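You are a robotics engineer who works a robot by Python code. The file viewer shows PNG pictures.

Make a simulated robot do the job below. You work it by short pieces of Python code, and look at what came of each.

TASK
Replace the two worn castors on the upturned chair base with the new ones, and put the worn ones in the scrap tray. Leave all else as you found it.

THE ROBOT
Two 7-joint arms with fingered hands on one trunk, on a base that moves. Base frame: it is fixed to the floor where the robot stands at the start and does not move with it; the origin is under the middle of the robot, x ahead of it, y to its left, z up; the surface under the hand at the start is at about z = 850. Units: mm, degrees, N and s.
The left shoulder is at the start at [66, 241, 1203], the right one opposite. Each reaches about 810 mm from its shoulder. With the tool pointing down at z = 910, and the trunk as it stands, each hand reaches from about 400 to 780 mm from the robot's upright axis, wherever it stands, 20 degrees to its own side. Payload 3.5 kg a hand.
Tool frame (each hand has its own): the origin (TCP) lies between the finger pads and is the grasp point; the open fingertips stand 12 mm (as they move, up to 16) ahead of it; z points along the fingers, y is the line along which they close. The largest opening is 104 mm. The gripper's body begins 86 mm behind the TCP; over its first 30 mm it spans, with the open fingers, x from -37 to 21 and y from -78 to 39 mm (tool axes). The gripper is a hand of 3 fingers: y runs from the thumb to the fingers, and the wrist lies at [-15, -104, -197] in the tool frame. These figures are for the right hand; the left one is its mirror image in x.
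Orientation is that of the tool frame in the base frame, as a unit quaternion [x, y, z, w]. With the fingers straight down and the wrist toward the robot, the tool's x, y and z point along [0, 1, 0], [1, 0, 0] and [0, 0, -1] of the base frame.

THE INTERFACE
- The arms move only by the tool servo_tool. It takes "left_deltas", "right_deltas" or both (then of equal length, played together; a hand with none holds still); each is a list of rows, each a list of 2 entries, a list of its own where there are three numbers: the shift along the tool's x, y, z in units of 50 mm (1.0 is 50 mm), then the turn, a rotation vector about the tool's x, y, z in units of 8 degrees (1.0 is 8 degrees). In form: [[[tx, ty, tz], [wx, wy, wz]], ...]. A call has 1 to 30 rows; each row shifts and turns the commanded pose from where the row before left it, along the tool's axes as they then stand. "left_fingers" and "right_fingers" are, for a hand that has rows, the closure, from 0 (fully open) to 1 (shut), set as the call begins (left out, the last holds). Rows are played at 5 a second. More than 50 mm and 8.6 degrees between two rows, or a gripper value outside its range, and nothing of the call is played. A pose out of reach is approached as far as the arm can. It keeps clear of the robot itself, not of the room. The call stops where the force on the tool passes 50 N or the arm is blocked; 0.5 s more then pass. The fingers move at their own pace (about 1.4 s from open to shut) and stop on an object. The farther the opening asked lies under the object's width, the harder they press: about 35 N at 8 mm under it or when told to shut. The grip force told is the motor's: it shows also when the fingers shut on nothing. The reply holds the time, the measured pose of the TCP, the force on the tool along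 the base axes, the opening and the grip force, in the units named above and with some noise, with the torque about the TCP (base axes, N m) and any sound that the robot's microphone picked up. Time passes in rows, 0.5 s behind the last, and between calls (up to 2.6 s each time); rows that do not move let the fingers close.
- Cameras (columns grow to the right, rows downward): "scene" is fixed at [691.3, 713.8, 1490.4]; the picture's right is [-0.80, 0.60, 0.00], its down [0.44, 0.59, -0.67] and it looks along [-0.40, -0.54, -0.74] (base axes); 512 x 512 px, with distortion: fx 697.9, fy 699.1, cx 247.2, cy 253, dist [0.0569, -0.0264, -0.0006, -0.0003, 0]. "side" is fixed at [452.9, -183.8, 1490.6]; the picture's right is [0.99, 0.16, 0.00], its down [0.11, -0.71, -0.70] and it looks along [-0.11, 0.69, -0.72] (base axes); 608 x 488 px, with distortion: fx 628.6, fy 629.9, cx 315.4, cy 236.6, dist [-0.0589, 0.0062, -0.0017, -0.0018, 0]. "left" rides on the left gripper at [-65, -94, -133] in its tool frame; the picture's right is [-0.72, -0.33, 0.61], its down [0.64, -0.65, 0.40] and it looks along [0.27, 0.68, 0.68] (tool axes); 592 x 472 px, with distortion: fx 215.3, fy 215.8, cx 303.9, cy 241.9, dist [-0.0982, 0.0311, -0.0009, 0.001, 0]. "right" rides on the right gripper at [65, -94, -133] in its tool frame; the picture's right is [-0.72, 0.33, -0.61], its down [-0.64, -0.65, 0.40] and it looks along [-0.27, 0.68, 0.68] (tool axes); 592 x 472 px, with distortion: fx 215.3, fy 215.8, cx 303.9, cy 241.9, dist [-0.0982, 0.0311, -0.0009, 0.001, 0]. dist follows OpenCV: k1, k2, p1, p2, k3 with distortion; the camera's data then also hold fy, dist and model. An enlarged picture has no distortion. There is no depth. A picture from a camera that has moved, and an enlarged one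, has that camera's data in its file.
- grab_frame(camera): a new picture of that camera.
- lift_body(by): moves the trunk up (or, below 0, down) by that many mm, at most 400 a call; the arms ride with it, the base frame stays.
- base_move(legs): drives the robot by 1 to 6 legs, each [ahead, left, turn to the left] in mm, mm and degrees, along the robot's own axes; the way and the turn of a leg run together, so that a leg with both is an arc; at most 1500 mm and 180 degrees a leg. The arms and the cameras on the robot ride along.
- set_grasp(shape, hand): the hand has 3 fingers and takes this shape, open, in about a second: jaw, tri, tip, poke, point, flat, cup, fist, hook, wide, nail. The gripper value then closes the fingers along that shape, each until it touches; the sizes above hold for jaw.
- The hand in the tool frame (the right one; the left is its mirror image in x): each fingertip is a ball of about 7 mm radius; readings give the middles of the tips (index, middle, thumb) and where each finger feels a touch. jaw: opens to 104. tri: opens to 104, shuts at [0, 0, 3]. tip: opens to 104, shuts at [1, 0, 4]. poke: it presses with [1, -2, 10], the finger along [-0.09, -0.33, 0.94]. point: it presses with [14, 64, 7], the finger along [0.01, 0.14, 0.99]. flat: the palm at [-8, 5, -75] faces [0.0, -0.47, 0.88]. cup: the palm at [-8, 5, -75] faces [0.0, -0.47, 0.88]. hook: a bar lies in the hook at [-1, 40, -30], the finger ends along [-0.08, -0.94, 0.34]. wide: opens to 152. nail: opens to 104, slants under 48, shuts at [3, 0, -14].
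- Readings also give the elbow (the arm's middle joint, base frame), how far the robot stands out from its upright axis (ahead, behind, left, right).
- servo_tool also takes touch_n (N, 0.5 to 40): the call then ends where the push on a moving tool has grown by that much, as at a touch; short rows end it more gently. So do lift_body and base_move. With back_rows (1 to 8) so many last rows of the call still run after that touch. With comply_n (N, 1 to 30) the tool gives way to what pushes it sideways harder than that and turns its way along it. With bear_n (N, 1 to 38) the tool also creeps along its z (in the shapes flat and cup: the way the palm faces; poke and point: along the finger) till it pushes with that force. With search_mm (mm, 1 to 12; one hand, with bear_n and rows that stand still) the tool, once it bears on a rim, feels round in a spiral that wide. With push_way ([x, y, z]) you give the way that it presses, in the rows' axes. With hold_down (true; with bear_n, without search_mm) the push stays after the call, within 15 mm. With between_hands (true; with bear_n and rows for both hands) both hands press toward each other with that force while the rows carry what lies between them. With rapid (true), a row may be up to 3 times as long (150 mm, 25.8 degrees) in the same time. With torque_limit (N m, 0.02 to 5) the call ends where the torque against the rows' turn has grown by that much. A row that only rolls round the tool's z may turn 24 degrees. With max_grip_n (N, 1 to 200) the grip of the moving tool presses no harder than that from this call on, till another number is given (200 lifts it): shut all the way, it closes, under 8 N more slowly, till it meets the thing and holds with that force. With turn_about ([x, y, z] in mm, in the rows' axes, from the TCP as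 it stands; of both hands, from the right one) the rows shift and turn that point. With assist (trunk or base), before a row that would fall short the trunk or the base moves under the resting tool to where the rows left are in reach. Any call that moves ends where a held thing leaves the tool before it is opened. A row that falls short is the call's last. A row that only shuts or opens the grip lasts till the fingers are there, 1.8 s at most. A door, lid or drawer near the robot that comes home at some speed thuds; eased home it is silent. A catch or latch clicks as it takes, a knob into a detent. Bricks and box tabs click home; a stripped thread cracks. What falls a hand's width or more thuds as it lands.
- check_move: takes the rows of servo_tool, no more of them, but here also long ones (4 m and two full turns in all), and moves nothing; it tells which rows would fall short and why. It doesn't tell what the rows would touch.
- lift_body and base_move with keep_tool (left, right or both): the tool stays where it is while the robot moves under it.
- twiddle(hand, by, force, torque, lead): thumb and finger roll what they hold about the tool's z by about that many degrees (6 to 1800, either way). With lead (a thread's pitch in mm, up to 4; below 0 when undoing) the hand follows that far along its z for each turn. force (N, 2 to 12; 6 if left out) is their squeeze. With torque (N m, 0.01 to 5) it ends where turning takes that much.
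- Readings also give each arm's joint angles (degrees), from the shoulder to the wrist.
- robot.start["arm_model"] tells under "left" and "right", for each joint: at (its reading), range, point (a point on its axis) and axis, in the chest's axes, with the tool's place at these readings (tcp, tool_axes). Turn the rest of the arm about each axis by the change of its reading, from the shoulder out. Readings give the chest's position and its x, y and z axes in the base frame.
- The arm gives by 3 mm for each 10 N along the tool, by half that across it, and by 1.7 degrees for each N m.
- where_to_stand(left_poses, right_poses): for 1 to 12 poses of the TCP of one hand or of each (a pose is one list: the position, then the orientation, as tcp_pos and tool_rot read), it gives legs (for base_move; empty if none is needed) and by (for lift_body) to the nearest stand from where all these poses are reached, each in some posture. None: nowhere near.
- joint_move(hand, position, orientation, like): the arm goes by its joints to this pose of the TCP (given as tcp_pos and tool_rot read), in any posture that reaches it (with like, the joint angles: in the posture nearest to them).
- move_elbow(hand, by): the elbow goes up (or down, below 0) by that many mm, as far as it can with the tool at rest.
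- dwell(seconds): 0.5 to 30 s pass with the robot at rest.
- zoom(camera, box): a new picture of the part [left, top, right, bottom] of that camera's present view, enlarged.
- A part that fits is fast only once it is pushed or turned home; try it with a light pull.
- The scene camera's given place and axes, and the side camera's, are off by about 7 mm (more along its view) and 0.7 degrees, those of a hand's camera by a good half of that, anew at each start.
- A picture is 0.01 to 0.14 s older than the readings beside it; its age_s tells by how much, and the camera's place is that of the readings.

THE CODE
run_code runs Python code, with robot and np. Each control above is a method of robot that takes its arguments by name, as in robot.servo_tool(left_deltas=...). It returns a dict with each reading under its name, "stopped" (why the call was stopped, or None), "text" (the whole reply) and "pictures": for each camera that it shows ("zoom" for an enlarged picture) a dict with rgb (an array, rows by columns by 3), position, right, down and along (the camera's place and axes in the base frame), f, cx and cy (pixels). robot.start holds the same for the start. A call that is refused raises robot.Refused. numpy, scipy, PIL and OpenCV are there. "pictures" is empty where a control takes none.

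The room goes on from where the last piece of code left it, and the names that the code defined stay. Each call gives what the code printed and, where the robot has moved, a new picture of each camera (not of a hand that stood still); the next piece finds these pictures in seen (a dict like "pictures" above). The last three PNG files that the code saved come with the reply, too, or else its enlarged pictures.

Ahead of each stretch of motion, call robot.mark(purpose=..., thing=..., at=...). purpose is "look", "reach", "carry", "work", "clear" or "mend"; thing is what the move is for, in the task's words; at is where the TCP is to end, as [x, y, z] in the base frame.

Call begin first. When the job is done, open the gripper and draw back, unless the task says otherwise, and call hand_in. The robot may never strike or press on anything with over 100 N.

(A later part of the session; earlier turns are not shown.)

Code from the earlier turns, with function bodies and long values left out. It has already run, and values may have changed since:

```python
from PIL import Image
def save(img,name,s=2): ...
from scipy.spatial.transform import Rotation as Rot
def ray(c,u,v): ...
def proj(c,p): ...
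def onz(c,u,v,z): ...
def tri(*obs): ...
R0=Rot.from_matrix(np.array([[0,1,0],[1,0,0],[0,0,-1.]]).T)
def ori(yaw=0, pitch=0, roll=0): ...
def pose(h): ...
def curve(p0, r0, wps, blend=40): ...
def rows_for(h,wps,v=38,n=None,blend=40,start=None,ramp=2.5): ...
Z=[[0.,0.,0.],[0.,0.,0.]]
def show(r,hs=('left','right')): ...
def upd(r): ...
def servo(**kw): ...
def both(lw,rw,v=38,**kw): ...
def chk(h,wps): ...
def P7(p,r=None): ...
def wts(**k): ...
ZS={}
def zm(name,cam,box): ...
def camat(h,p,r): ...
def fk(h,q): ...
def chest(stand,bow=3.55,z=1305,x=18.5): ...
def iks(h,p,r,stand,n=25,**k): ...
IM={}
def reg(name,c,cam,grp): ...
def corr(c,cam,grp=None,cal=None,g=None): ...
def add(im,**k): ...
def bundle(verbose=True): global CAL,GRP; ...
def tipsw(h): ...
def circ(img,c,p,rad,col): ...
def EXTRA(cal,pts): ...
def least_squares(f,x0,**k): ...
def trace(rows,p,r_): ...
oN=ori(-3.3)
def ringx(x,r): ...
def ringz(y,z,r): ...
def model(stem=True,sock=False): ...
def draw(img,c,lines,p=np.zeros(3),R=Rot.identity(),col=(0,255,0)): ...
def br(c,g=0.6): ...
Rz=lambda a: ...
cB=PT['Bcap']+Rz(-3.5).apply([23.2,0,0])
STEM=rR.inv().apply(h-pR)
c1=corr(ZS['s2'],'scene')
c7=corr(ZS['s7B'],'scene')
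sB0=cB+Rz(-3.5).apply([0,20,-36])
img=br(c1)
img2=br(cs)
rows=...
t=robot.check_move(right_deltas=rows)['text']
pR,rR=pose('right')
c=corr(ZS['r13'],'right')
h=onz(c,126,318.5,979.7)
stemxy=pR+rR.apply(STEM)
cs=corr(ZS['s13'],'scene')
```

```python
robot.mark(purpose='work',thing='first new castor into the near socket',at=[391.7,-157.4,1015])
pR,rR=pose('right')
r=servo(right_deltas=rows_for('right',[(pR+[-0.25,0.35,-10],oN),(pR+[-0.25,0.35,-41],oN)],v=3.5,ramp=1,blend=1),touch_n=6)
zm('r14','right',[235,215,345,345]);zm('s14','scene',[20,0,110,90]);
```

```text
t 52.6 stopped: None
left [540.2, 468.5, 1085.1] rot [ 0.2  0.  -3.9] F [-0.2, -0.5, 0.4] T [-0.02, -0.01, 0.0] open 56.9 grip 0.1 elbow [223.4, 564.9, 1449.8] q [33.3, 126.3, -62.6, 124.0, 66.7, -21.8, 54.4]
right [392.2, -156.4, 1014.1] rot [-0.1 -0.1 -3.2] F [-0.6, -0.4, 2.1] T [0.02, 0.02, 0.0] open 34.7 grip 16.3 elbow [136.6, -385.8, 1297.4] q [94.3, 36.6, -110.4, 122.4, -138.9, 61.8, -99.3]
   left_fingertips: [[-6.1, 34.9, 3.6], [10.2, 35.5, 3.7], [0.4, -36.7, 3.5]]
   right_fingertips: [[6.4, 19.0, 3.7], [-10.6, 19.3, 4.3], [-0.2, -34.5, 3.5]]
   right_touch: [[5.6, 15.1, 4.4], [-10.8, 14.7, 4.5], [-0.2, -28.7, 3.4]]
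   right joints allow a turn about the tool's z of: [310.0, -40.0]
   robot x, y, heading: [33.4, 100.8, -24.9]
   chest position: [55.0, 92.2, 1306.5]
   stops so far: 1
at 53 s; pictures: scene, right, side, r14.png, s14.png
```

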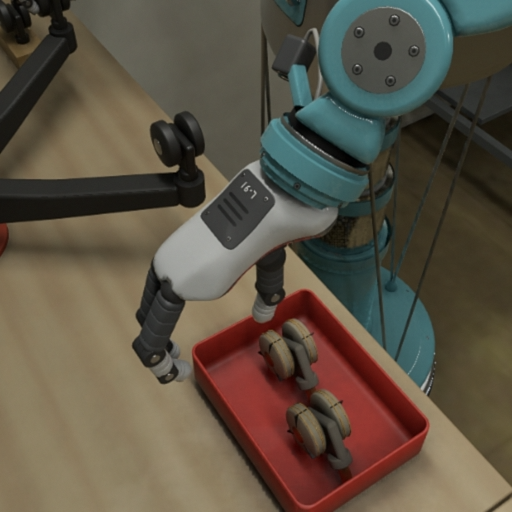

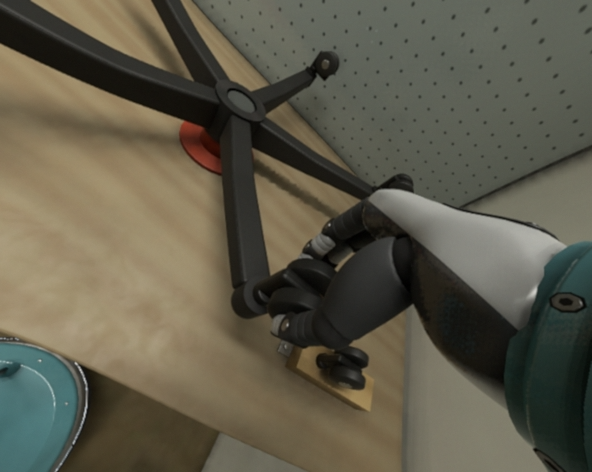

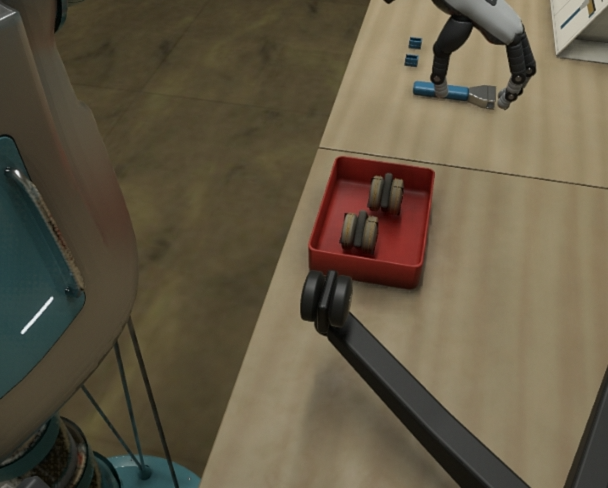

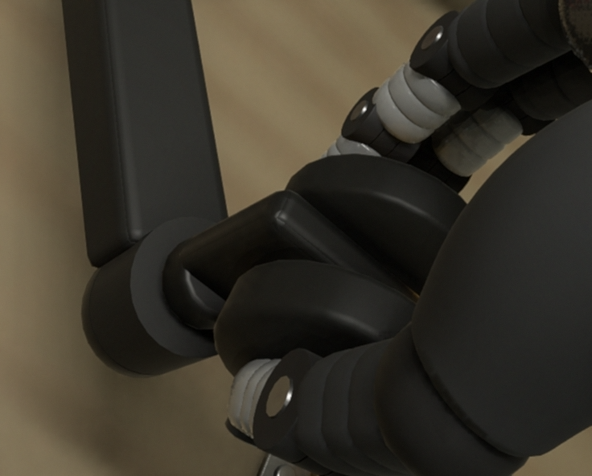

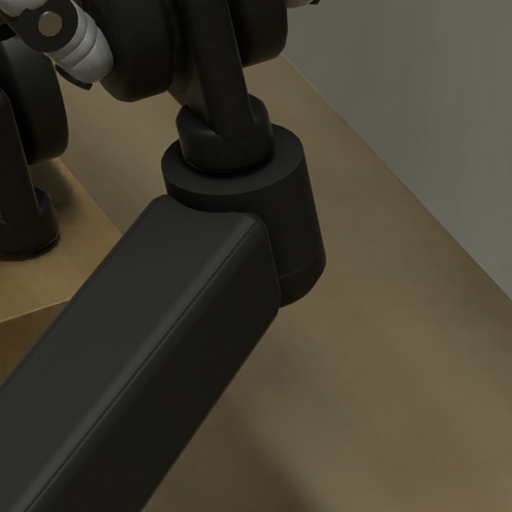

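```python
r=servo(right_deltas=[[[0,0,1.5/50],[0,0,0]]]*8,right_fingers=1.0,max_grip_n=30,touch_n=30)
zm('r15','right',[235,215,345,345]);zm('s15','scene',[20,0,110,90]);
```

```text
t 54.4 stopped: None
left [539.3, 468.5, 1085.5] rot [ 0.2  0.  -3.9] F [-0.7, 1.2, -0.3] T [0.01, 0.0, -0.02] open 56.9 grip 0.0 elbow [223.4, 564.9, 1449.8] q [33.3, 126.3, -62.6, 124.0, 66.7, -21.8, 54.4]
right [392.4, -156.4, 1009.5] rot [-0.3 -0.3 -2.9] F [-3.3, -2.2, 16.2] T [-0.08, 0.18, 0.02] open 28.9 grip 30.3 elbow [137.2, -384.9, 1296.4] q [93.5, 36.4, -110.6, 121.9, -140.0, 61.5, -99.2]
   left_fingertips: [[-6.1, 34.9, 3.6], [10.2, 35.5, 3.7], [0.4, -36.7, 3.5]]
   right_fingertips: [[9.7, 17.1, 3.7], [-12.2, 18.5, 4.6], [-0.4, -34.8, 3.7]]
   right_touch: [[10.1, 12.8, 3.6], [-11.2, 15.4, 4.5], [-1.4, -31.3, 2.4]]
   right joints allow a turn about the tool's z of: [310.0, -40.0]
   robot x, y, heading: [33.4, 100.7, -24.9]
   chest position: [53.4, 92.9, 1304.4]
   heard: snap
   stops so far: 1
at 55 s; pictures: scene, right, side, r15.png, s15.png
```

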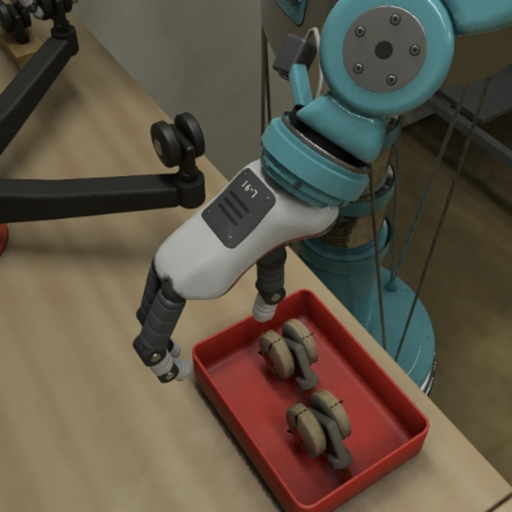

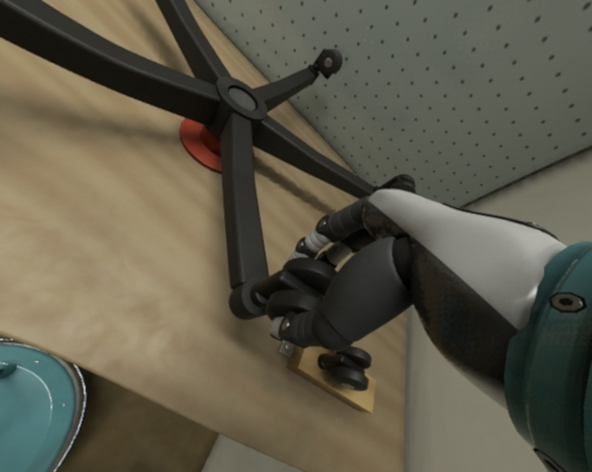

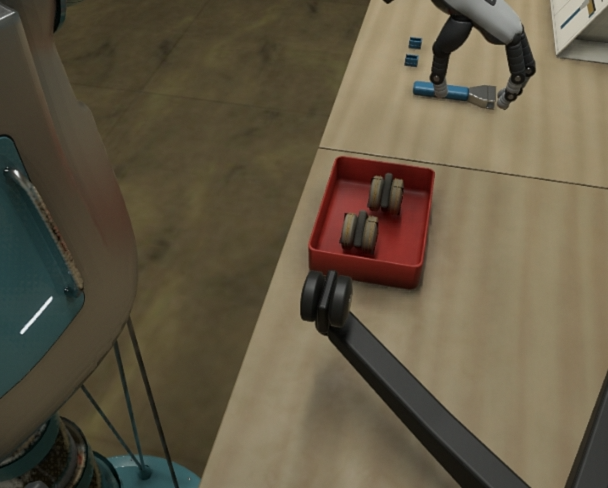

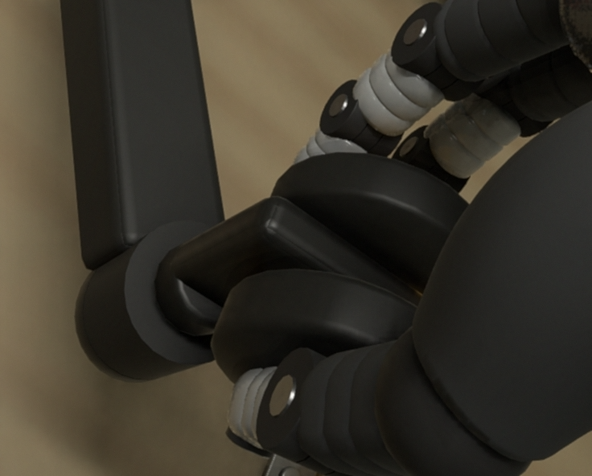

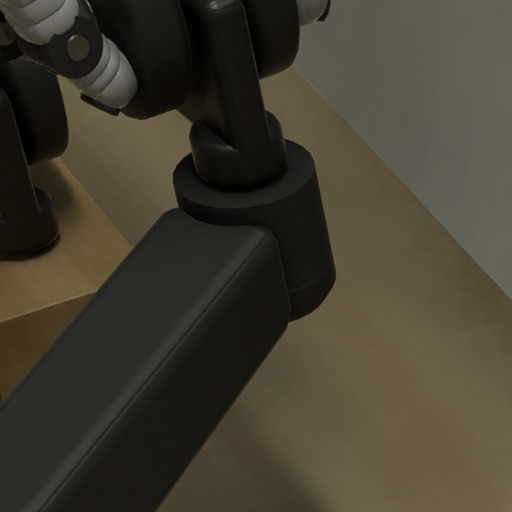

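```python
robot.mark(purpose='work',thing='first new castor, light pull to check',at=[392,-156.5,1015])
r=servo(right_deltas=[[[0,0,-2.5/50],[0,0,0]]]*4+[Z,Z])
zm('s16','scene',[20,0,110,90]);
```

```text
t 55.8 stopped: None
left [540.6, 468.0, 1086.3] rot [ 0.2  0.  -3.9] F [0.1, 0.8, -0.6] T [-0.02, 0.01, 0.02] open 56.9 grip 0.1 elbow [223.4, 564.9, 1449.8] q [33.3, 126.4, -62.5, 124.0, 66.8, -21.7, 54.3]
right [392.5, -156.6, 1012.2] rot [-0.1  0.1 -2.7] F [0.3, 2.5, 0.3] T [-0.03, 0.01, 0.3] open 28.2 grip 29.8 elbow [137.4, -388.8, 1298.6] q [94.0, 36.7, -110.4, 122.3, -139.0, 61.3, -99.9]
   left_mean force: [-0.09, -0.4, 0.09]
   left_fingertips: [[-6.1, 34.9, 3.6], [10.2, 35.5, 3.7], [0.4, -36.7, 3.5]]
   right_mean force: [1.06, 1.78, 0.92]
   right_fingertips: [[6.2, 17.7, 4.2], [-12.2, 18.5, 4.6], [0.4, -35.0, 2.6]]
   right_touch: [[5.6, 14.3, 3.6], [-11.6, 15.5, 3.6], [1.0, -30.4, 3.2]]
   right joints allow a turn about the tool's z of: [310.0, -40.0]
   robot x, y, heading: [33.4, 100.8, -24.9]
   chest position: [55.3, 91.7, 1305.9]
   stops so far: 1
at 56 s; pictures: scene, right, side, s16.png
```

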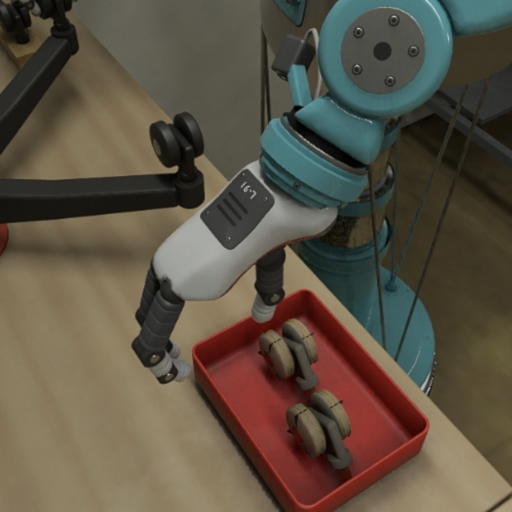

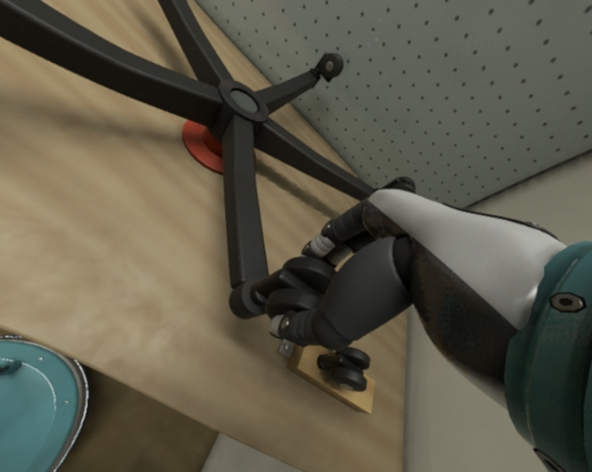

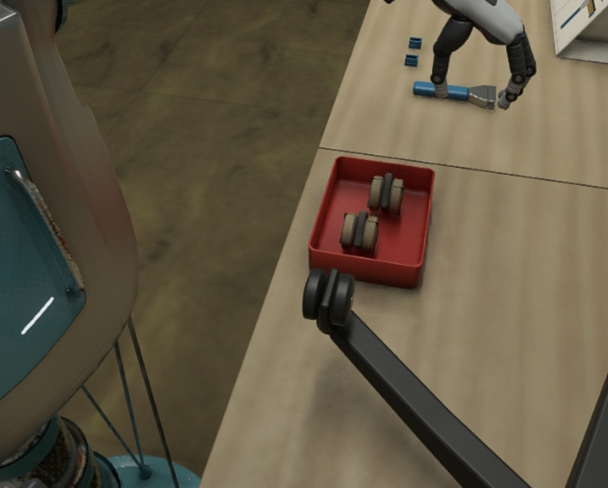

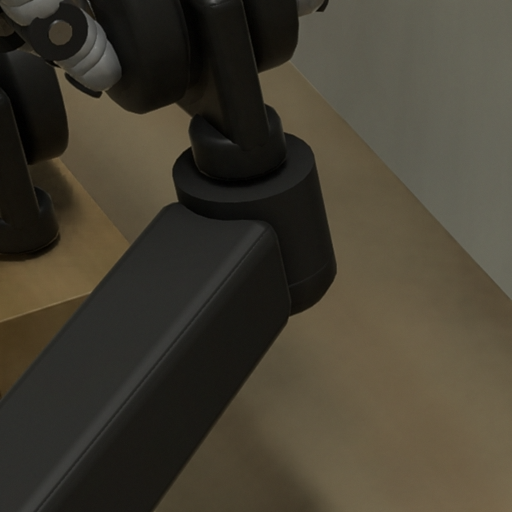

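```python
r=servo(right_deltas=[[[0,0,-2/50],[0,0,0]]]*2+[Z,Z])
zm('s17','scene',[20,0,110,90]);
```

```text
t 56.7 stopped: None
left [541.1, 468.0, 1086.0] rot [ 0.2  0.  -3.9] F [-0.2, -0.8, -0.3] T [-0.01, -0.02, 0.04] open 56.9 grip 0.0 elbow [223.4, 564.9, 1449.8] q [33.3, 126.3, -62.5, 124.0, 66.8, -21.7, 54.3]
right [391.8, -155.0, 1013.9] rot [-0.1  0.1 -2.6] F [3.3, 4.0, -2.3] T [0.01, 0.04, 0.39] open 28.0 grip 30.4 elbow [136.0, -385.8, 1296.0] q [94.3, 36.7, -110.2, 122.5, -138.6, 61.5, -100.0]
   left_mean force: [0.25, -0.46, -0.06]
   left_fingertips: [[-6.1, 34.9, 3.6], [10.2, 35.5, 3.7], [0.4, -36.7, 3.5]]
   right_mean force: [2.87, 3.74, -2.74]
   right_fingertips: [[4.2, 17.3, 4.9], [-11.4, 20.0, 3.9], [0.1, -33.6, 3.1]]
   right_touch: [[3.9, 15.2, 4.1], [-10.8, 15.4, 4.2], [1.0, -29.9, 2.4]]
   right joints allow a turn about the tool's z of: [310.0, -40.0]
   robot x, y, heading: [33.5, 100.8, -24.9]
   chest position: [56.0, 92.3, 1305.5]
   stops so far: 1
at 57 s; pictures: scene, side, s17.png
```

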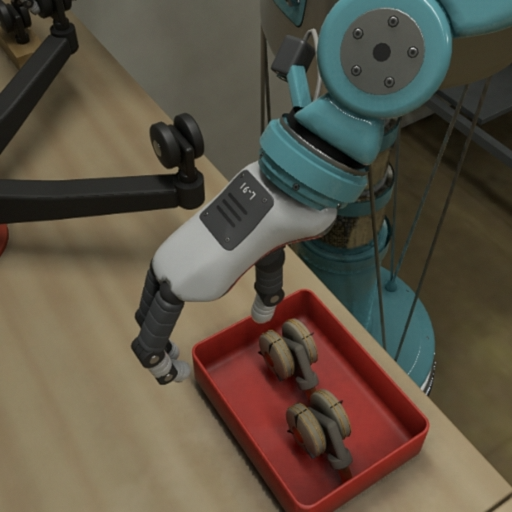

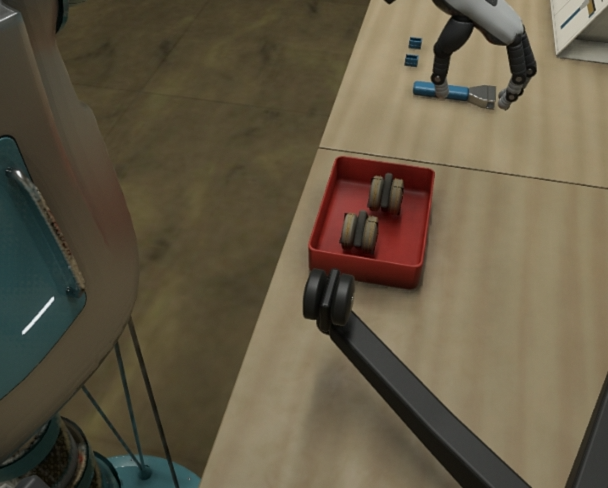

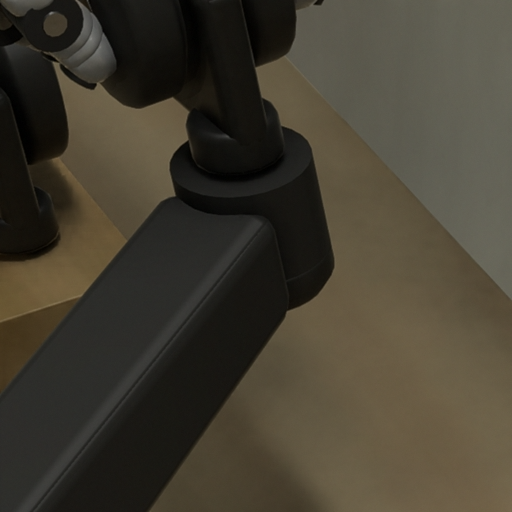

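```python
robot.mark(purpose='clear',thing='first new castor in its socket',at=[389,-157,1013])
pR,rR=pose('right')
r=servo(right_deltas=[[[0,-1/50,1/50],[0,0,0]],[[0,-1.5/50,0],[0,0,0]],Z],right_fingers=0.22)
pR,rR=pose('right')
pN1=np.array([400.5,-315.4,916.3])
rows=rows_for('right',[(pR+[-2,-70,25],oN),(pN1+[0,0,75],oN),(pN1,oN)],v=30,blend=35,ramp=3.5)
t=robot.check_move(right_deltas=rows)['text'];print(t,trace(rows,pR,rR))
if 'every row' in t and r['right_opening']>60:
    robot.mark(purpose='reach',thing='second new castor',at=pN1.tolist())
    r=servo(right_deltas=rows)
    zm('r18','right',[190,200,330,370]);zm('s18','scene',[0,0,110,110])
```

```text
t 57.8 stopped: None
left [540.6, 467.6, 1086.3] rot [ 0.2  0.  -3.9] F [-0.3, 1.3, 0.6] T [0.01, -0.01, -0.03] open 56.9 grip 0.0 elbow [223.4, 564.9, 1449.8] q [33.3, 126.3, -62.6, 124.0, 66.8, -21.8, 54.3]
right [390.8, -157.4, 1014.1] rot [-0.2  0.  -3.2] F [0.4, -0.8, 0.3] T [0.03, 0.0, 0.0] open 60.7 grip 0.1 elbow [135.6, -386.5, 1296.7] q [94.2, 37.0, -110.2, 122.9, -139.0, 62.1, -99.3]
   left_fingertips: [[-6.1, 34.9, 3.6], [10.2, 35.5, 3.7], [0.4, -36.7, 3.5]]
   right_fingertips: [[5.7, 36.2, 3.9], [-10.3, 36.6, 4.5], [-0.9, -40.8, 3.3]]
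   right joints allow a turn about the tool's z of: [310.0, -40.0]
   robot x, y, heading: [33.4, 100.7, -24.9]
   chest position: [55.4, 91.2, 1305.3]
   stops so far: 1
every row is in reach
right fingertips at the last pose, as now bent (base frame): [[438.0, -312.0, 913.0], [437.0, -328.0, 912.0], [356.0, -312.0, 913.0]] [[391.0, -165.0, 1017.0], [390.0, -181.0, 1023.0], [390.0, -205.0, 1030.0], [390.0, -232.0, 1031.0], [393.0, -259.0, 1022.0], [396.0, -285.0, 1008.0], [399.0, -305.0, 991.0], [400.0, -315.0, 967.0], [400.0, -315.0, 942.0], [400.0, -315.0, 925.0], [400.0, -315.0, 916.0]]
t 60.5 stopped: None
left [540.7, 467.7, 1086.3] rot [ 0.2  0.  -3.9] F [-0.8, -0.4, -0.1] T [-0.01, 0.01, 0.01] open 56.9 grip 0.0 elbow [222.6, 562.4, 1448.8] q [33.4, 126.0, -62.8, 124.0, 66.2, -21.9, 54.7]
right [398.7, -315.5, 916.1] rot [ 0.2  0.1 -3.3] F [-0.1, -0.2, 0.3] T [0.01, 0.02, -0.01] open 81.5 grip 0.1 elbow [70.8, -415.0, 1259.0] q [84.1, 49.5, -114.8, 98.9, -138.9, 32.5, -121.1]
   left_fingertips: [[-6.1, 34.9, 3.6], [10.2, 35.5, 3.7], [0.4, -36.7, 3.5]]
   right_fingertips: [[6.4, 47.8, 4.7], [-11.3, 48.4, 3.7], [-0.7, -49.3, 3.3]]
   right joints allow a turn about the tool's z of: [170.0, -10.0]
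   robot x, y, heading: [33.4, 100.8, -24.9]
   chest position: [54.9, 92.1, 1307.4]
   stops so far: 1
at 60 s; pictures: scene, right, side, r18.png, s18.png
```

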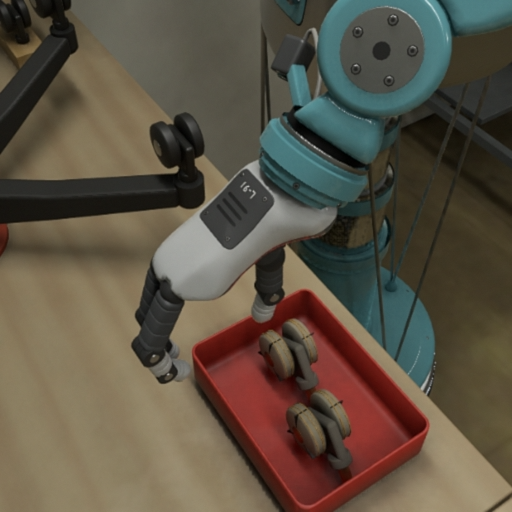

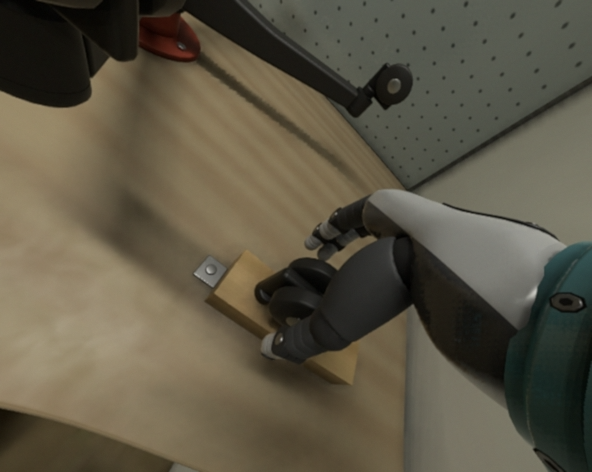

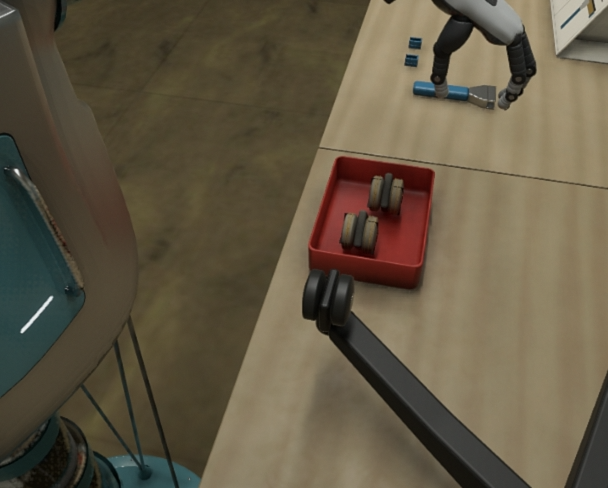

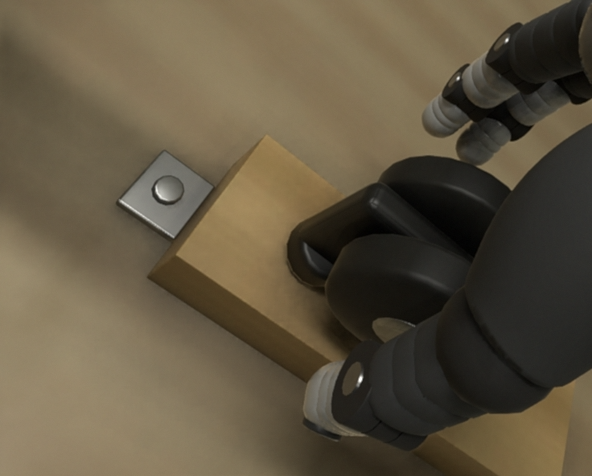

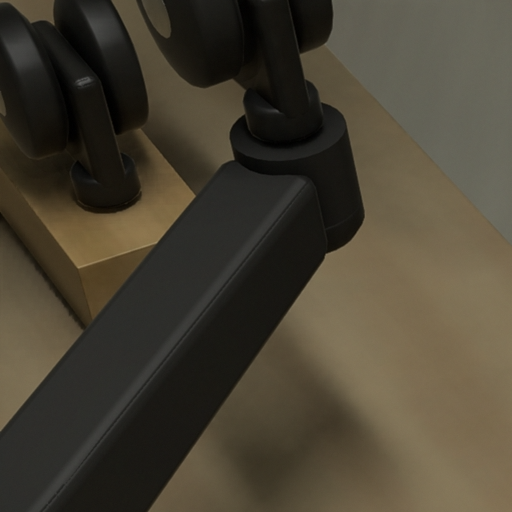

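```python
r=servo(right_deltas=[[[0,1.7/50,0],[0,0,0]],Z,Z],right_fingers=1.0,max_grip_n=16)
zm('r19','right',[235,215,345,345])
if not r['stopped'] and len(r.get('right_touch',[]))>=2:
    robot.mark(purpose='carry',thing='second new castor to the far socket',at=[768,287,1055])
    r=servo(right_deltas=[[[0,0,-d/50],[0,0,0]] for d in(3,5,5,5,5,5,5,5)],touch_n=15)
    zm('r20','right',[235,215,345,345]);zm('l20A','left',[335,115,405,175])
```

```text
t 61.6 stopped: None
left [540.7, 467.7, 1086.2] rot [ 0.2  0.  -3.9] F [-0.1, -0.3, 0.1] T [0.0, 0.01, 0.01] open 56.9 grip 0.1 elbow [222.6, 562.4, 1448.8] q [33.5, 126.0, -62.8, 124.0, 66.2, -21.9, 54.7]
right [400.3, -313.8, 916.7] rot [ 0.2 -0.1 -3.3] F [-0.1, -1.1, -0.1] T [-0.02, 0.01, -0.02] open 58.1 grip 0.0 elbow [75.1, -417.1, 1257.2] q [84.1, 49.3, -114.7, 98.7, -138.8, 32.6, -121.1]
   left_mean force: [-0.12, -0.09, -0.18]
   left_fingertips: [[-6.1, 34.9, 3.6], [10.2, 35.5, 3.7], [0.4, -36.7, 3.5]]
   right_mean force: [0.29, 0.2, -0.01]
   right_fingertips: [[6.3, 34.0, 3.6], [-10.8, 34.4, 4.5], [-0.2, -38.5, 3.2]]
   right joints allow a turn about the tool's z of: [160.0, -10.0]
   robot x, y, heading: [33.4, 100.8, -24.9]
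   chest position: [54.9, 92.1, 1307.4]
   stops so far: 1
at 62 s; pictures: scene, right, side, r19.png
```

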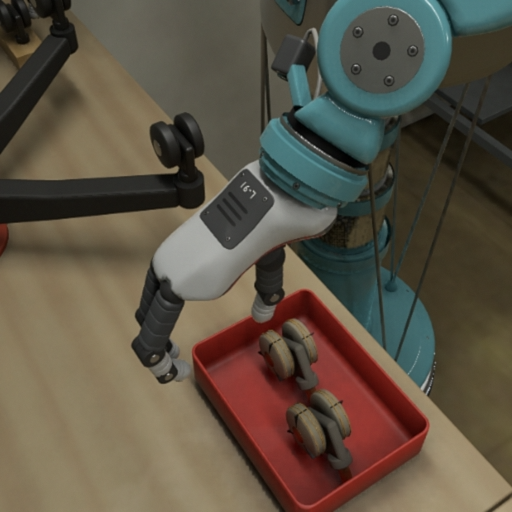

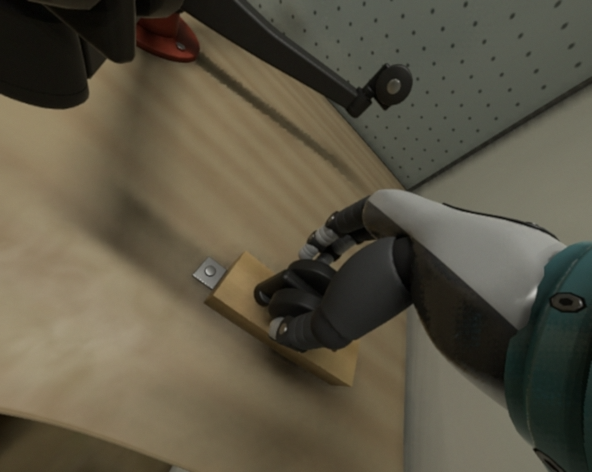

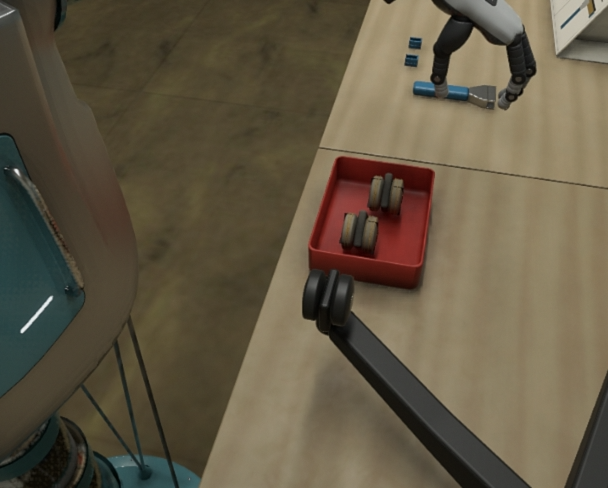

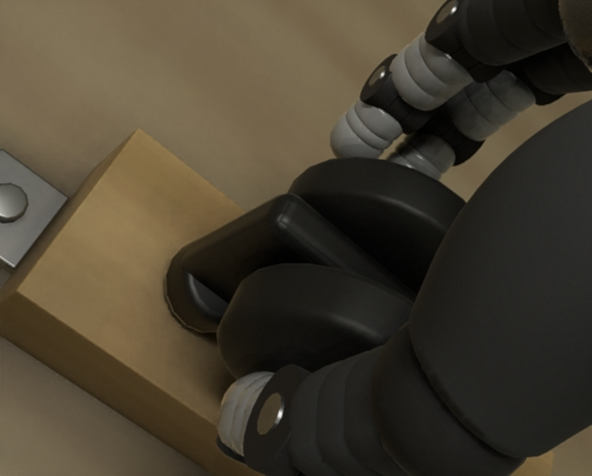

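```python
r=servo(right_deltas=[Z,Z],right_fingers=1.0,max_grip_n=16)
zm('r19','right',[235,215,345,345])
if not r['stopped'] and len(r.get('right_touch',[]))>=2:
    robot.mark(purpose='carry',thing='second new castor to the far socket',at=[768,287,1055])
    r=servo(right_deltas=[[[0,0,-d/50],[0,0,0]] for d in(3,5,5,5,5,5,5,5)],touch_n=15)
    zm('r20','right',[235,215,345,345]);zm('l20A','left',[335,115,405,175])
```

```text
t 63.2 stopped: None
left [540.7, 467.8, 1086.2] rot [ 0.2  0.  -3.9] F [-0.5, 0.7, -1.0] T [0.02, -0.02, 0.05] open 56.9 grip 0.0 elbow [222.6, 562.4, 1448.8] q [33.5, 126.0, -62.8, 124.0, 66.2, -21.9, 54.7]
right [400.1, -313.7, 916.7] rot [ 0.2  0.1 -3.3] F [0.2, 0.4, -0.1] T [0.03, -0.01, 0.01] open 35.3 grip 16.1 elbow [75.1, -417.1, 1257.2] q [84.1, 49.3, -114.7, 98.7, -138.8, 32.6, -121.1]
   left_mean force: [-0.06, 0.12, 0.13]
   left_fingertips: [[-6.1, 34.9, 3.6], [10.2, 35.5, 3.7], [0.4, -36.7, 3.5]]
   right_mean force: [0.24, -0.26, 0.32]
   right_fingertips: [[5.6, 18.9, 4.1], [-10.9, 19.7, 4.4], [-0.4, -33.5, 2.9]]
   right_touch: [[6.1, 14.4, 4.0], [-11.0, 14.5, 3.9], [-0.1, -28.9, 2.8]]
   right joints allow a turn about the tool's z of: [160.0, -10.0]
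   robot x, y, heading: [33.4, 100.8, -24.9]
   chest position: [54.9, 92.2, 1307.4]
   stops so far: 1
t 65.3 stopped: None
left [540.7, 467.6, 1086.3] rot [ 0.2  0.  -3.9] F [-0.2, 1.3, -0.3] T [0.02, -0.01, -0.01] open 56.9 grip 0.0 elbow [224.3, 565.2, 1448.0] q [33.5, 125.8, -62.9, 123.9, 65.9, -22.0, 54.8]
right [400.7, -315.4, 954.2] rot [ 0.2  0.  -3.3] F [-0.5, -0.4, -0.4] T [0.0, -0.02, -0.02] open 34.4 grip 16.3 elbow [66.1, -421.0, 1281.7] q [90.4, 51.1, -116.3, 102.8, -133.2, 35.0, -123.6]
   left_fingertips: [[-6.1, 34.9, 3.6], [10.2, 35.5, 3.7], [0.4, -36.7, 3.5]]
   right_fingertips: [[5.6, 18.9, 4.1], [-10.9, 19.7, 4.4], [-0.4, -33.5, 2.9]]
   right_touch: [[6.0, 15.2, 4.2], [-11.1, 15.1, 3.9], [-0.2, -29.3, 3.3]]
   right joints allow a turn about the tool's z of: [180.0, -10.0]
   robot x, y, heading: [33.4, 100.8, -24.9]
   chest position: [56.1, 92.2, 1308.3]
   stops so far: 1
at 65 s; pictures: scene, right, side, r19.png, r20.png, l20A.png
```

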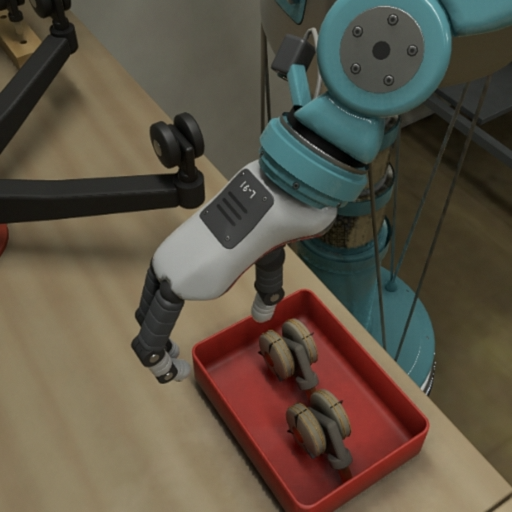

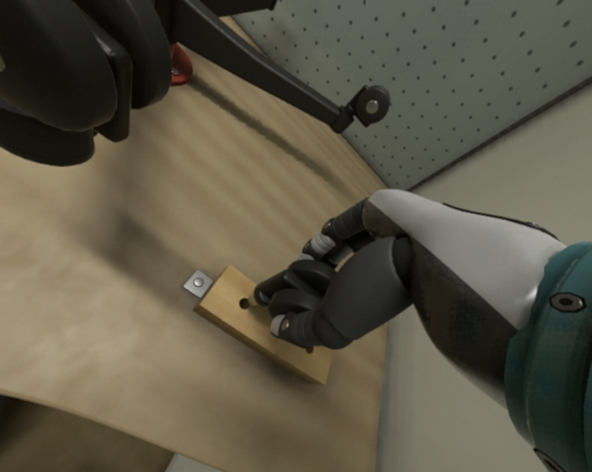

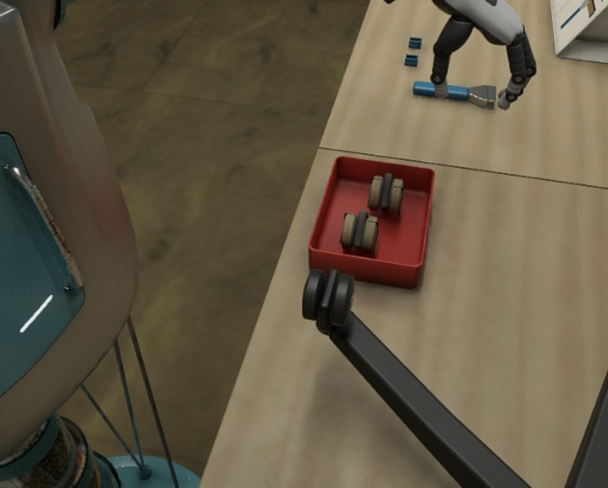

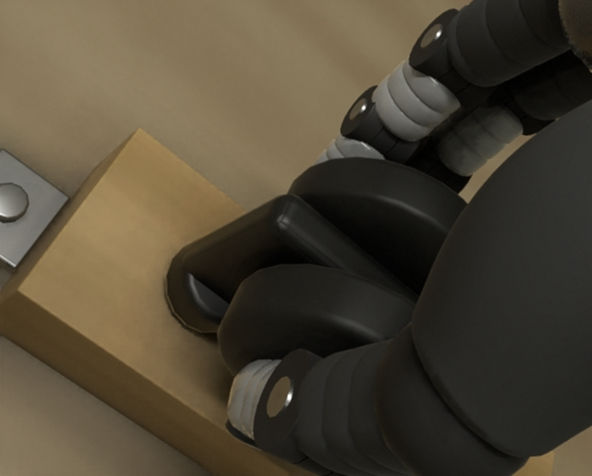

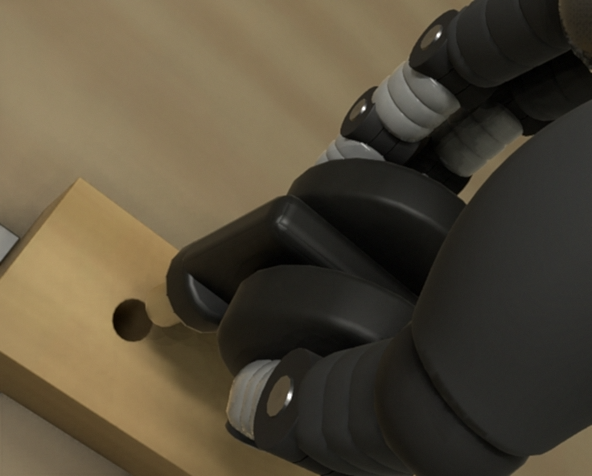

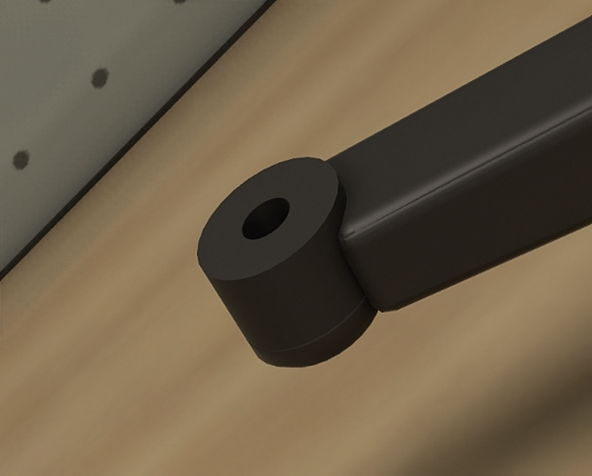

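```python
pR,rR=pose('right')
c=corr(ZS['r20'],'right');h=onz(c,133,320,879.5);STEM2=rR.inv().apply(h-pR);print(h,STEM2,STEM)
cl=corr(ZS['l20A'],'left');print('socket A',[onz(cl,266,218.5,z) for z in(977,980)])
print('bench foot',onz(corr(*IM['L0']),420,358,0),onz(corr(*IM['L0']),395,346,0),onz(corr(*IM['L0']),345,366,850))
for z in(1005,1090):
    s=iks('right',[769,286,z],oN,(80,350,20),n=8);print(len(s),s[0] if s else None)
s=iks('left',[541,468,1086],oN,(80,350,20),n=8);print(len(s),[x[1] for x in s])
oC=ori(-42)
rows=rows_for('right',[([402,-320,1040],oN),([455,-385,1125],oC)],v=36,blend=40,ramp=3)
print(robot.check_move(right_deltas=rows)['text'],trace(rows,pR,rR))
```

```text
[ 396.25 -300.28  879.5 ] [14.63 -5.31 74.74] [14.75 -6.38 75.63]
socket A [array([759.62, 301.57, 977.  ]), array([755.64, 302.94, 980.  ])]
bench foot [380.76 596.27   0.  ] [476.15 665.78   0.  ] [323.54 534.38 850.  ]
8 (np.float64(51.55705446013724), array([ 85.,  39., -95.,  75.,  50., -62.,  73.]), array([ 490.,   66., 1263.]))
8 (np.float64(40.850068293967894), array([ 88.,  41., -84.,  78.,  52., -74.,  65.]), array([ 490.,   58., 1282.]))
4 [array([ 70.,  10., -68., 100.,  38., -89.,  53.]), array([  72.,   11.,  -70.,  100., -140.,   88., -125.]), array([ 123.,    2., -127.,  100., -109.,   41.,  -91.]), array([  38.,  -21.,  -27.,  100.,   -7., -103.,    6.])]
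every row is in reach
right fingertips at the last pose, as now bent (base frame): [[473.0, -393.0, 1121.0], [462.0, -406.0, 1121.0], [429.0, -362.0, 1122.0]] [[401.0, -316.0, 965.0], [401.0, -317.0, 987.0], [402.0, -320.0, 1019.0], [406.0, -325.0, 1043.0], [414.0, -334.0, 1059.0], [422.0, -344.0, 1072.0], [430.0, -355.0, 1085.0], [438.0, -365.0, 1098.0], [447.0, -375.0, 1112.0], [452.0, -382.0, 1121.0], [455.0, -385.0, 1125.0]]
at 65 s; pictures: scene, side
```

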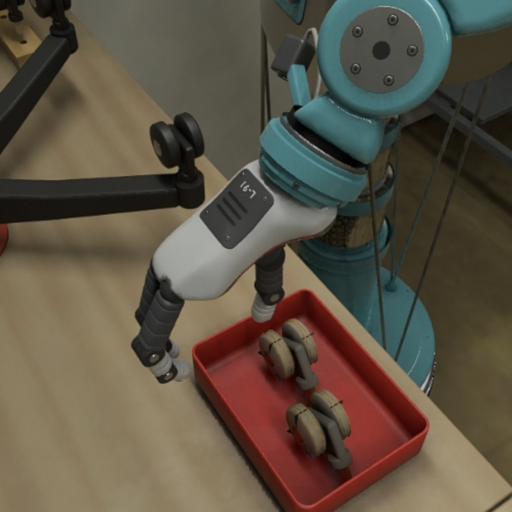

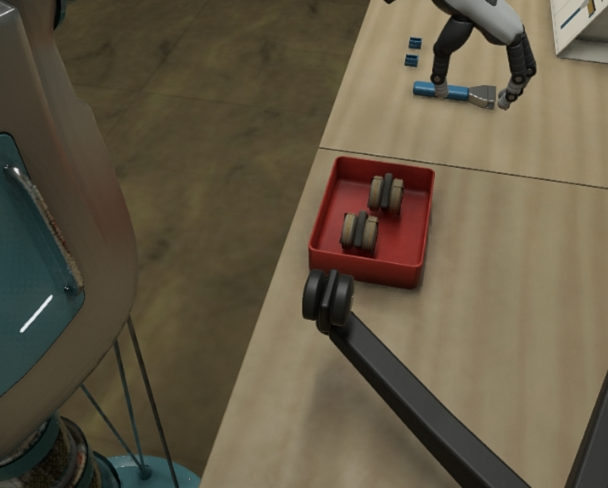

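```python
robot.mark(purpose='carry',thing='second new castor to the far socket',at=[765,287,1055])
r=servo(right_deltas=rows)
if not r['stopped'] and r['right_finger_force']>10:
    r=upd(robot.base_move(legs=[[12.3,85.8,15]]*3,keep_tool='left'));show(r)
```

```text
t 68.0 stopped: None
left [540.8, 467.6, 1086.2] rot [ 0.2  0.  -3.9] F [0.1, 0.1, -0.4] T [-0.02, 0.0, 0.02] open 56.9 grip 0.0 elbow [221.3, 559.5, 1448.0] q [33.3, 126.3, -62.6, 124.0, 66.8, -21.8, 54.3]
right [456.2, -384.6, 1125.3] rot [  0.2  -0.2 -42.2] F [0.1, 0.2, -1.6] T [0.03, -0.01, 0.0] open 34.4 grip 15.7 elbow [99.6, -402.9, 1361.3] q [109.9, 43.6, -110.2, 93.4, -114.7, 66.9, -105.4]
   left_fingertips: [[-6.1, 34.9, 3.6], [10.2, 35.5, 3.7], [0.4, -36.7, 3.5]]
   right_fingertips: [[5.6, 18.9, 4.1], [-10.9, 19.7, 4.4], [-0.4, -33.5, 2.9]]
   right_touch: [[5.8, 14.9, 3.8], [-10.7, 15.4, 3.5], [0.1, -28.1, 3.5]]
   right joints allow a turn about the tool's z of: [90.0, -40.0]
   robot x, y, heading: [33.4, 100.8, -24.9]
   chest position: [55.2, 91.1, 1305.8]
   stops so far: 1
t 75.6 stopped: None
left [540.9, 466.2, 1085.8] rot [ 0.1  0.1 -4. ] F [0.0, 0.0, 0.0] T [-0.04, 0.01, -0.05] open 56.9 grip 0.1 elbow [291.4, 696.0, 1163.0] q [63.4, 7.4, -60.3, 102.2, 32.4, -94.8, 47.4]
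right [723.8, 299.3, 1123.4] rot [ 0.2 -0.1  2.3] F [0.5, 0.2, -0.9] T [0.06, -0.02, -0.03] open 34.7 grip 15.8 elbow [484.2, 36.0, 1359.5] q [109.9, 43.6, -110.2, 93.5, -114.7, 66.9, -105.5]
   left_fingertips: [[-6.1, 34.9, 3.6], [10.2, 35.5, 3.7], [0.4, -36.7, 3.5]]
   right_fingertips: [[5.6, 18.9, 4.1], [-12.1, 20.4, 3.4], [-0.4, -33.5, 2.9]]
   right_touch: [[5.7, 14.8, 3.4], [-11.5, 15.6, 4.1], [-0.6, -28.9, 3.6]]
   robot x, y, heading: [81.0, 352.0, 19.7]
   chest position: [104.5, 357.8, 1305.0]
   stops so far: 1
at 76 s; pictures: scene, right, side
```

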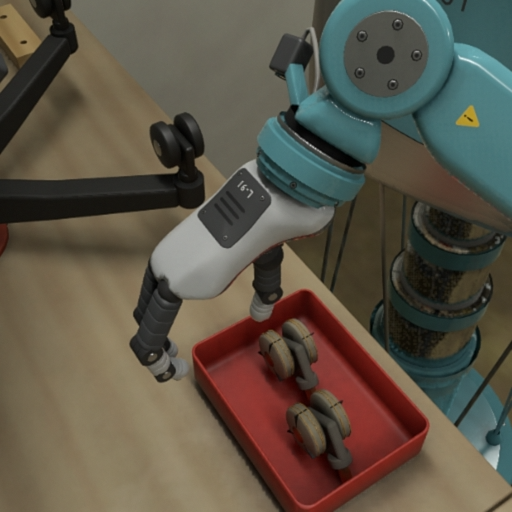

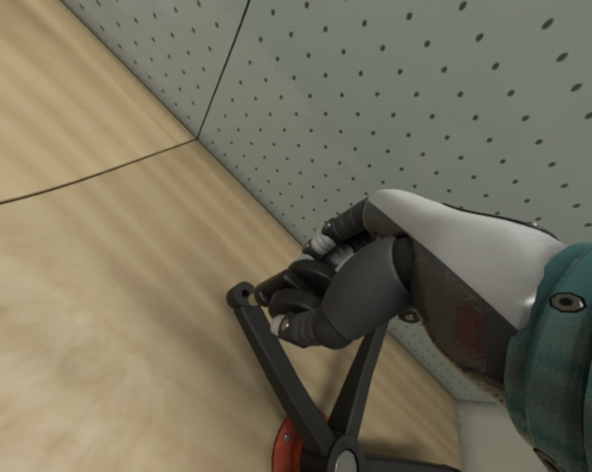

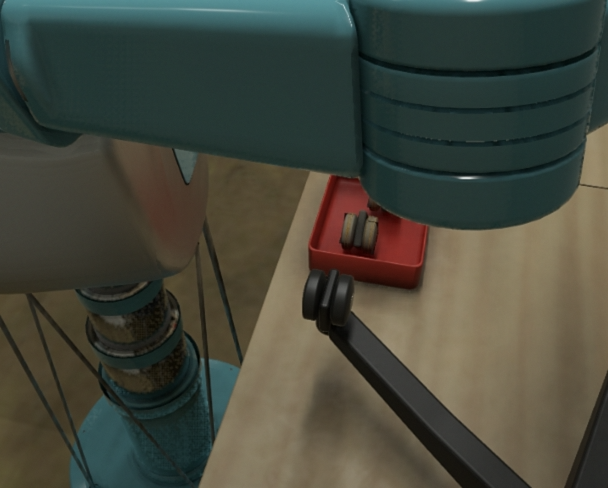

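```python
zm('r21','right',[210,250,310,340]);zm('l21A','left',[335,115,405,175]);
```

```text
at 76 s; pictures: r21.png, l21A.png
```

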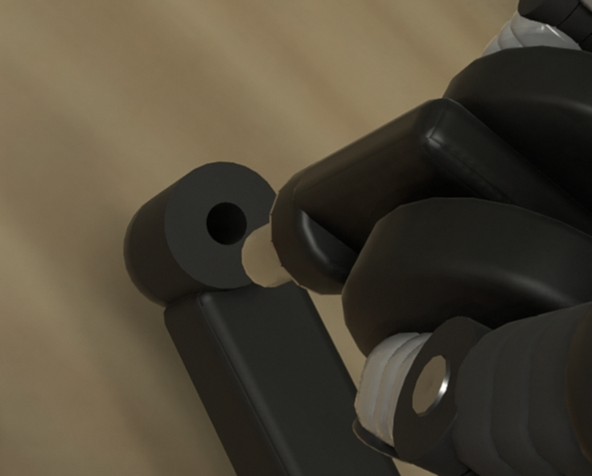

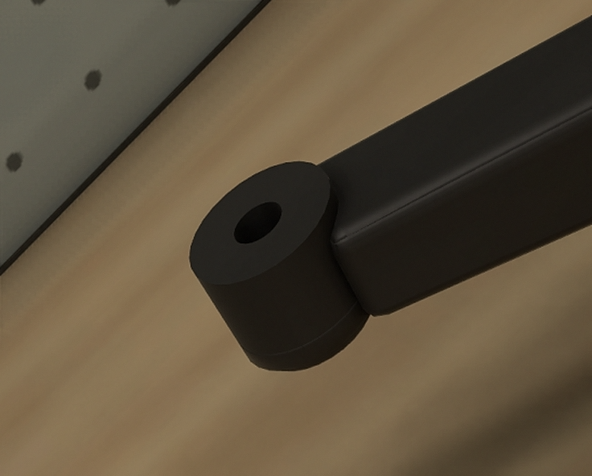

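```python
cr=corr(ZS['r21'],'right');cl=corr(ZS['l21A'],'left')
hA,e=tri((cr,226.5,223.5),(cl,258,223));print(hA,e,onz(cr,226.5,223.5,979.7))
def intool(c,uv,zt,p,r):
    o_,d_=ray(c,*uv);o_=r.inv().apply(o_-p);d_=r.inv().apply(d_);return o_+d_*(zt-o_[2])/d_[2]
pR,rR=pose('right')
tipB=intool(corr(ZS['r13'],'right'),(159,303),56.3,np.array([391.9,-157.7,1053.8]),Rot.from_rotvec([-0.2,0,-3.5],degrees=True)*R0)
zm('r21b','right',[235,215,345,345])
tipA=intool(corr(ZS['r21b'],'right'),(163,307),56.8,pR,rR);print('tipB',tipB,'tipA',tipA,STEM,STEM2)
off=STEM[:2]+(tipA-tipB)[:2];print(off)
hz=onz(cr,226.5,223.5,979.0)
tgt=hz-oN.apply([off[0],off[1],0]);tgt[2]=1054.5;print(tgt)
rows=rows_for('right',[(tgt+[0,0,22],oN),(tgt,oN)],v=22,blend=15,ramp=2.5)
t=robot.check_move(right_deltas=rows+[[[0,0,1],[0,0,0]]])['text'];print(t)
if 'every row' in t:
    r=servo(right_deltas=rows)
    zm('r22','right',[235,215,345,345]);zm('l22A','left',[325,95,405,170]);
```

```text
[759.3 302.7 978.8] [1.3, 1.3] [759.18 304.22 979.7 ]
tipB [14.14 -5.63 56.3 ] tipA [13.62 -5.55 56.8 ] [14.75 -6.38 75.63] [14.63 -5.31 74.74]
[14.23 -6.29]
[ 764.98  289.51 1054.5 ]
every row is in reach
right fingertips at the last pose, as now bent (base frame): [[784.0, 294.0, 1002.0], [784.0, 276.0, 1002.0], [731.0, 291.0, 1003.0]]
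t 77.1 stopped: None
left [540.5, 466.7, 1086.0] rot [ 0.1  0.1 -4. ] F [-0.6, -0.3, -0.8] T [0.0, 0.01, 0.01] open 56.9 grip 0.0 elbow [291.4, 696.0, 1163.0] q [63.4, 7.4, -60.3, 102.3, 32.4, -94.8, 47.4]
right [764.4, 288.7, 1056.3] rot [-0.2 -0.2 -3.1] F [-0.3, -0.1, -1.4] T [-0.02, 0.0, 0.02] open 34.7 grip 16.6 elbow [495.5, 63.1, 1325.8] q [100.9, 38.7, -111.9, 80.5, -119.0, 60.7, -102.8]
   left_fingertips: [[-6.1, 34.9, 3.6], [10.2, 35.5, 3.7], [0.4, -36.7, 3.5]]
   right_fingertips: [[5.6, 18.9, 4.1], [-12.1, 20.4, 3.4], [-0.4, -33.5, 2.9]]
   right_touch: [[5.9, 15.1, 3.9], [-11.7, 15.5, 3.9], [-0.2, -28.8, 2.7]]
   right joints allow a turn about the tool's z of: [70.0, -40.0]
   robot x, y, heading: [81.0, 352.1, 19.7]
   chest position: [104.1, 358.1, 1305.0]
   stops so far: 1
at 77 s; pictures: scene, right, side, r21b.png, r22.png, l22A.png
```

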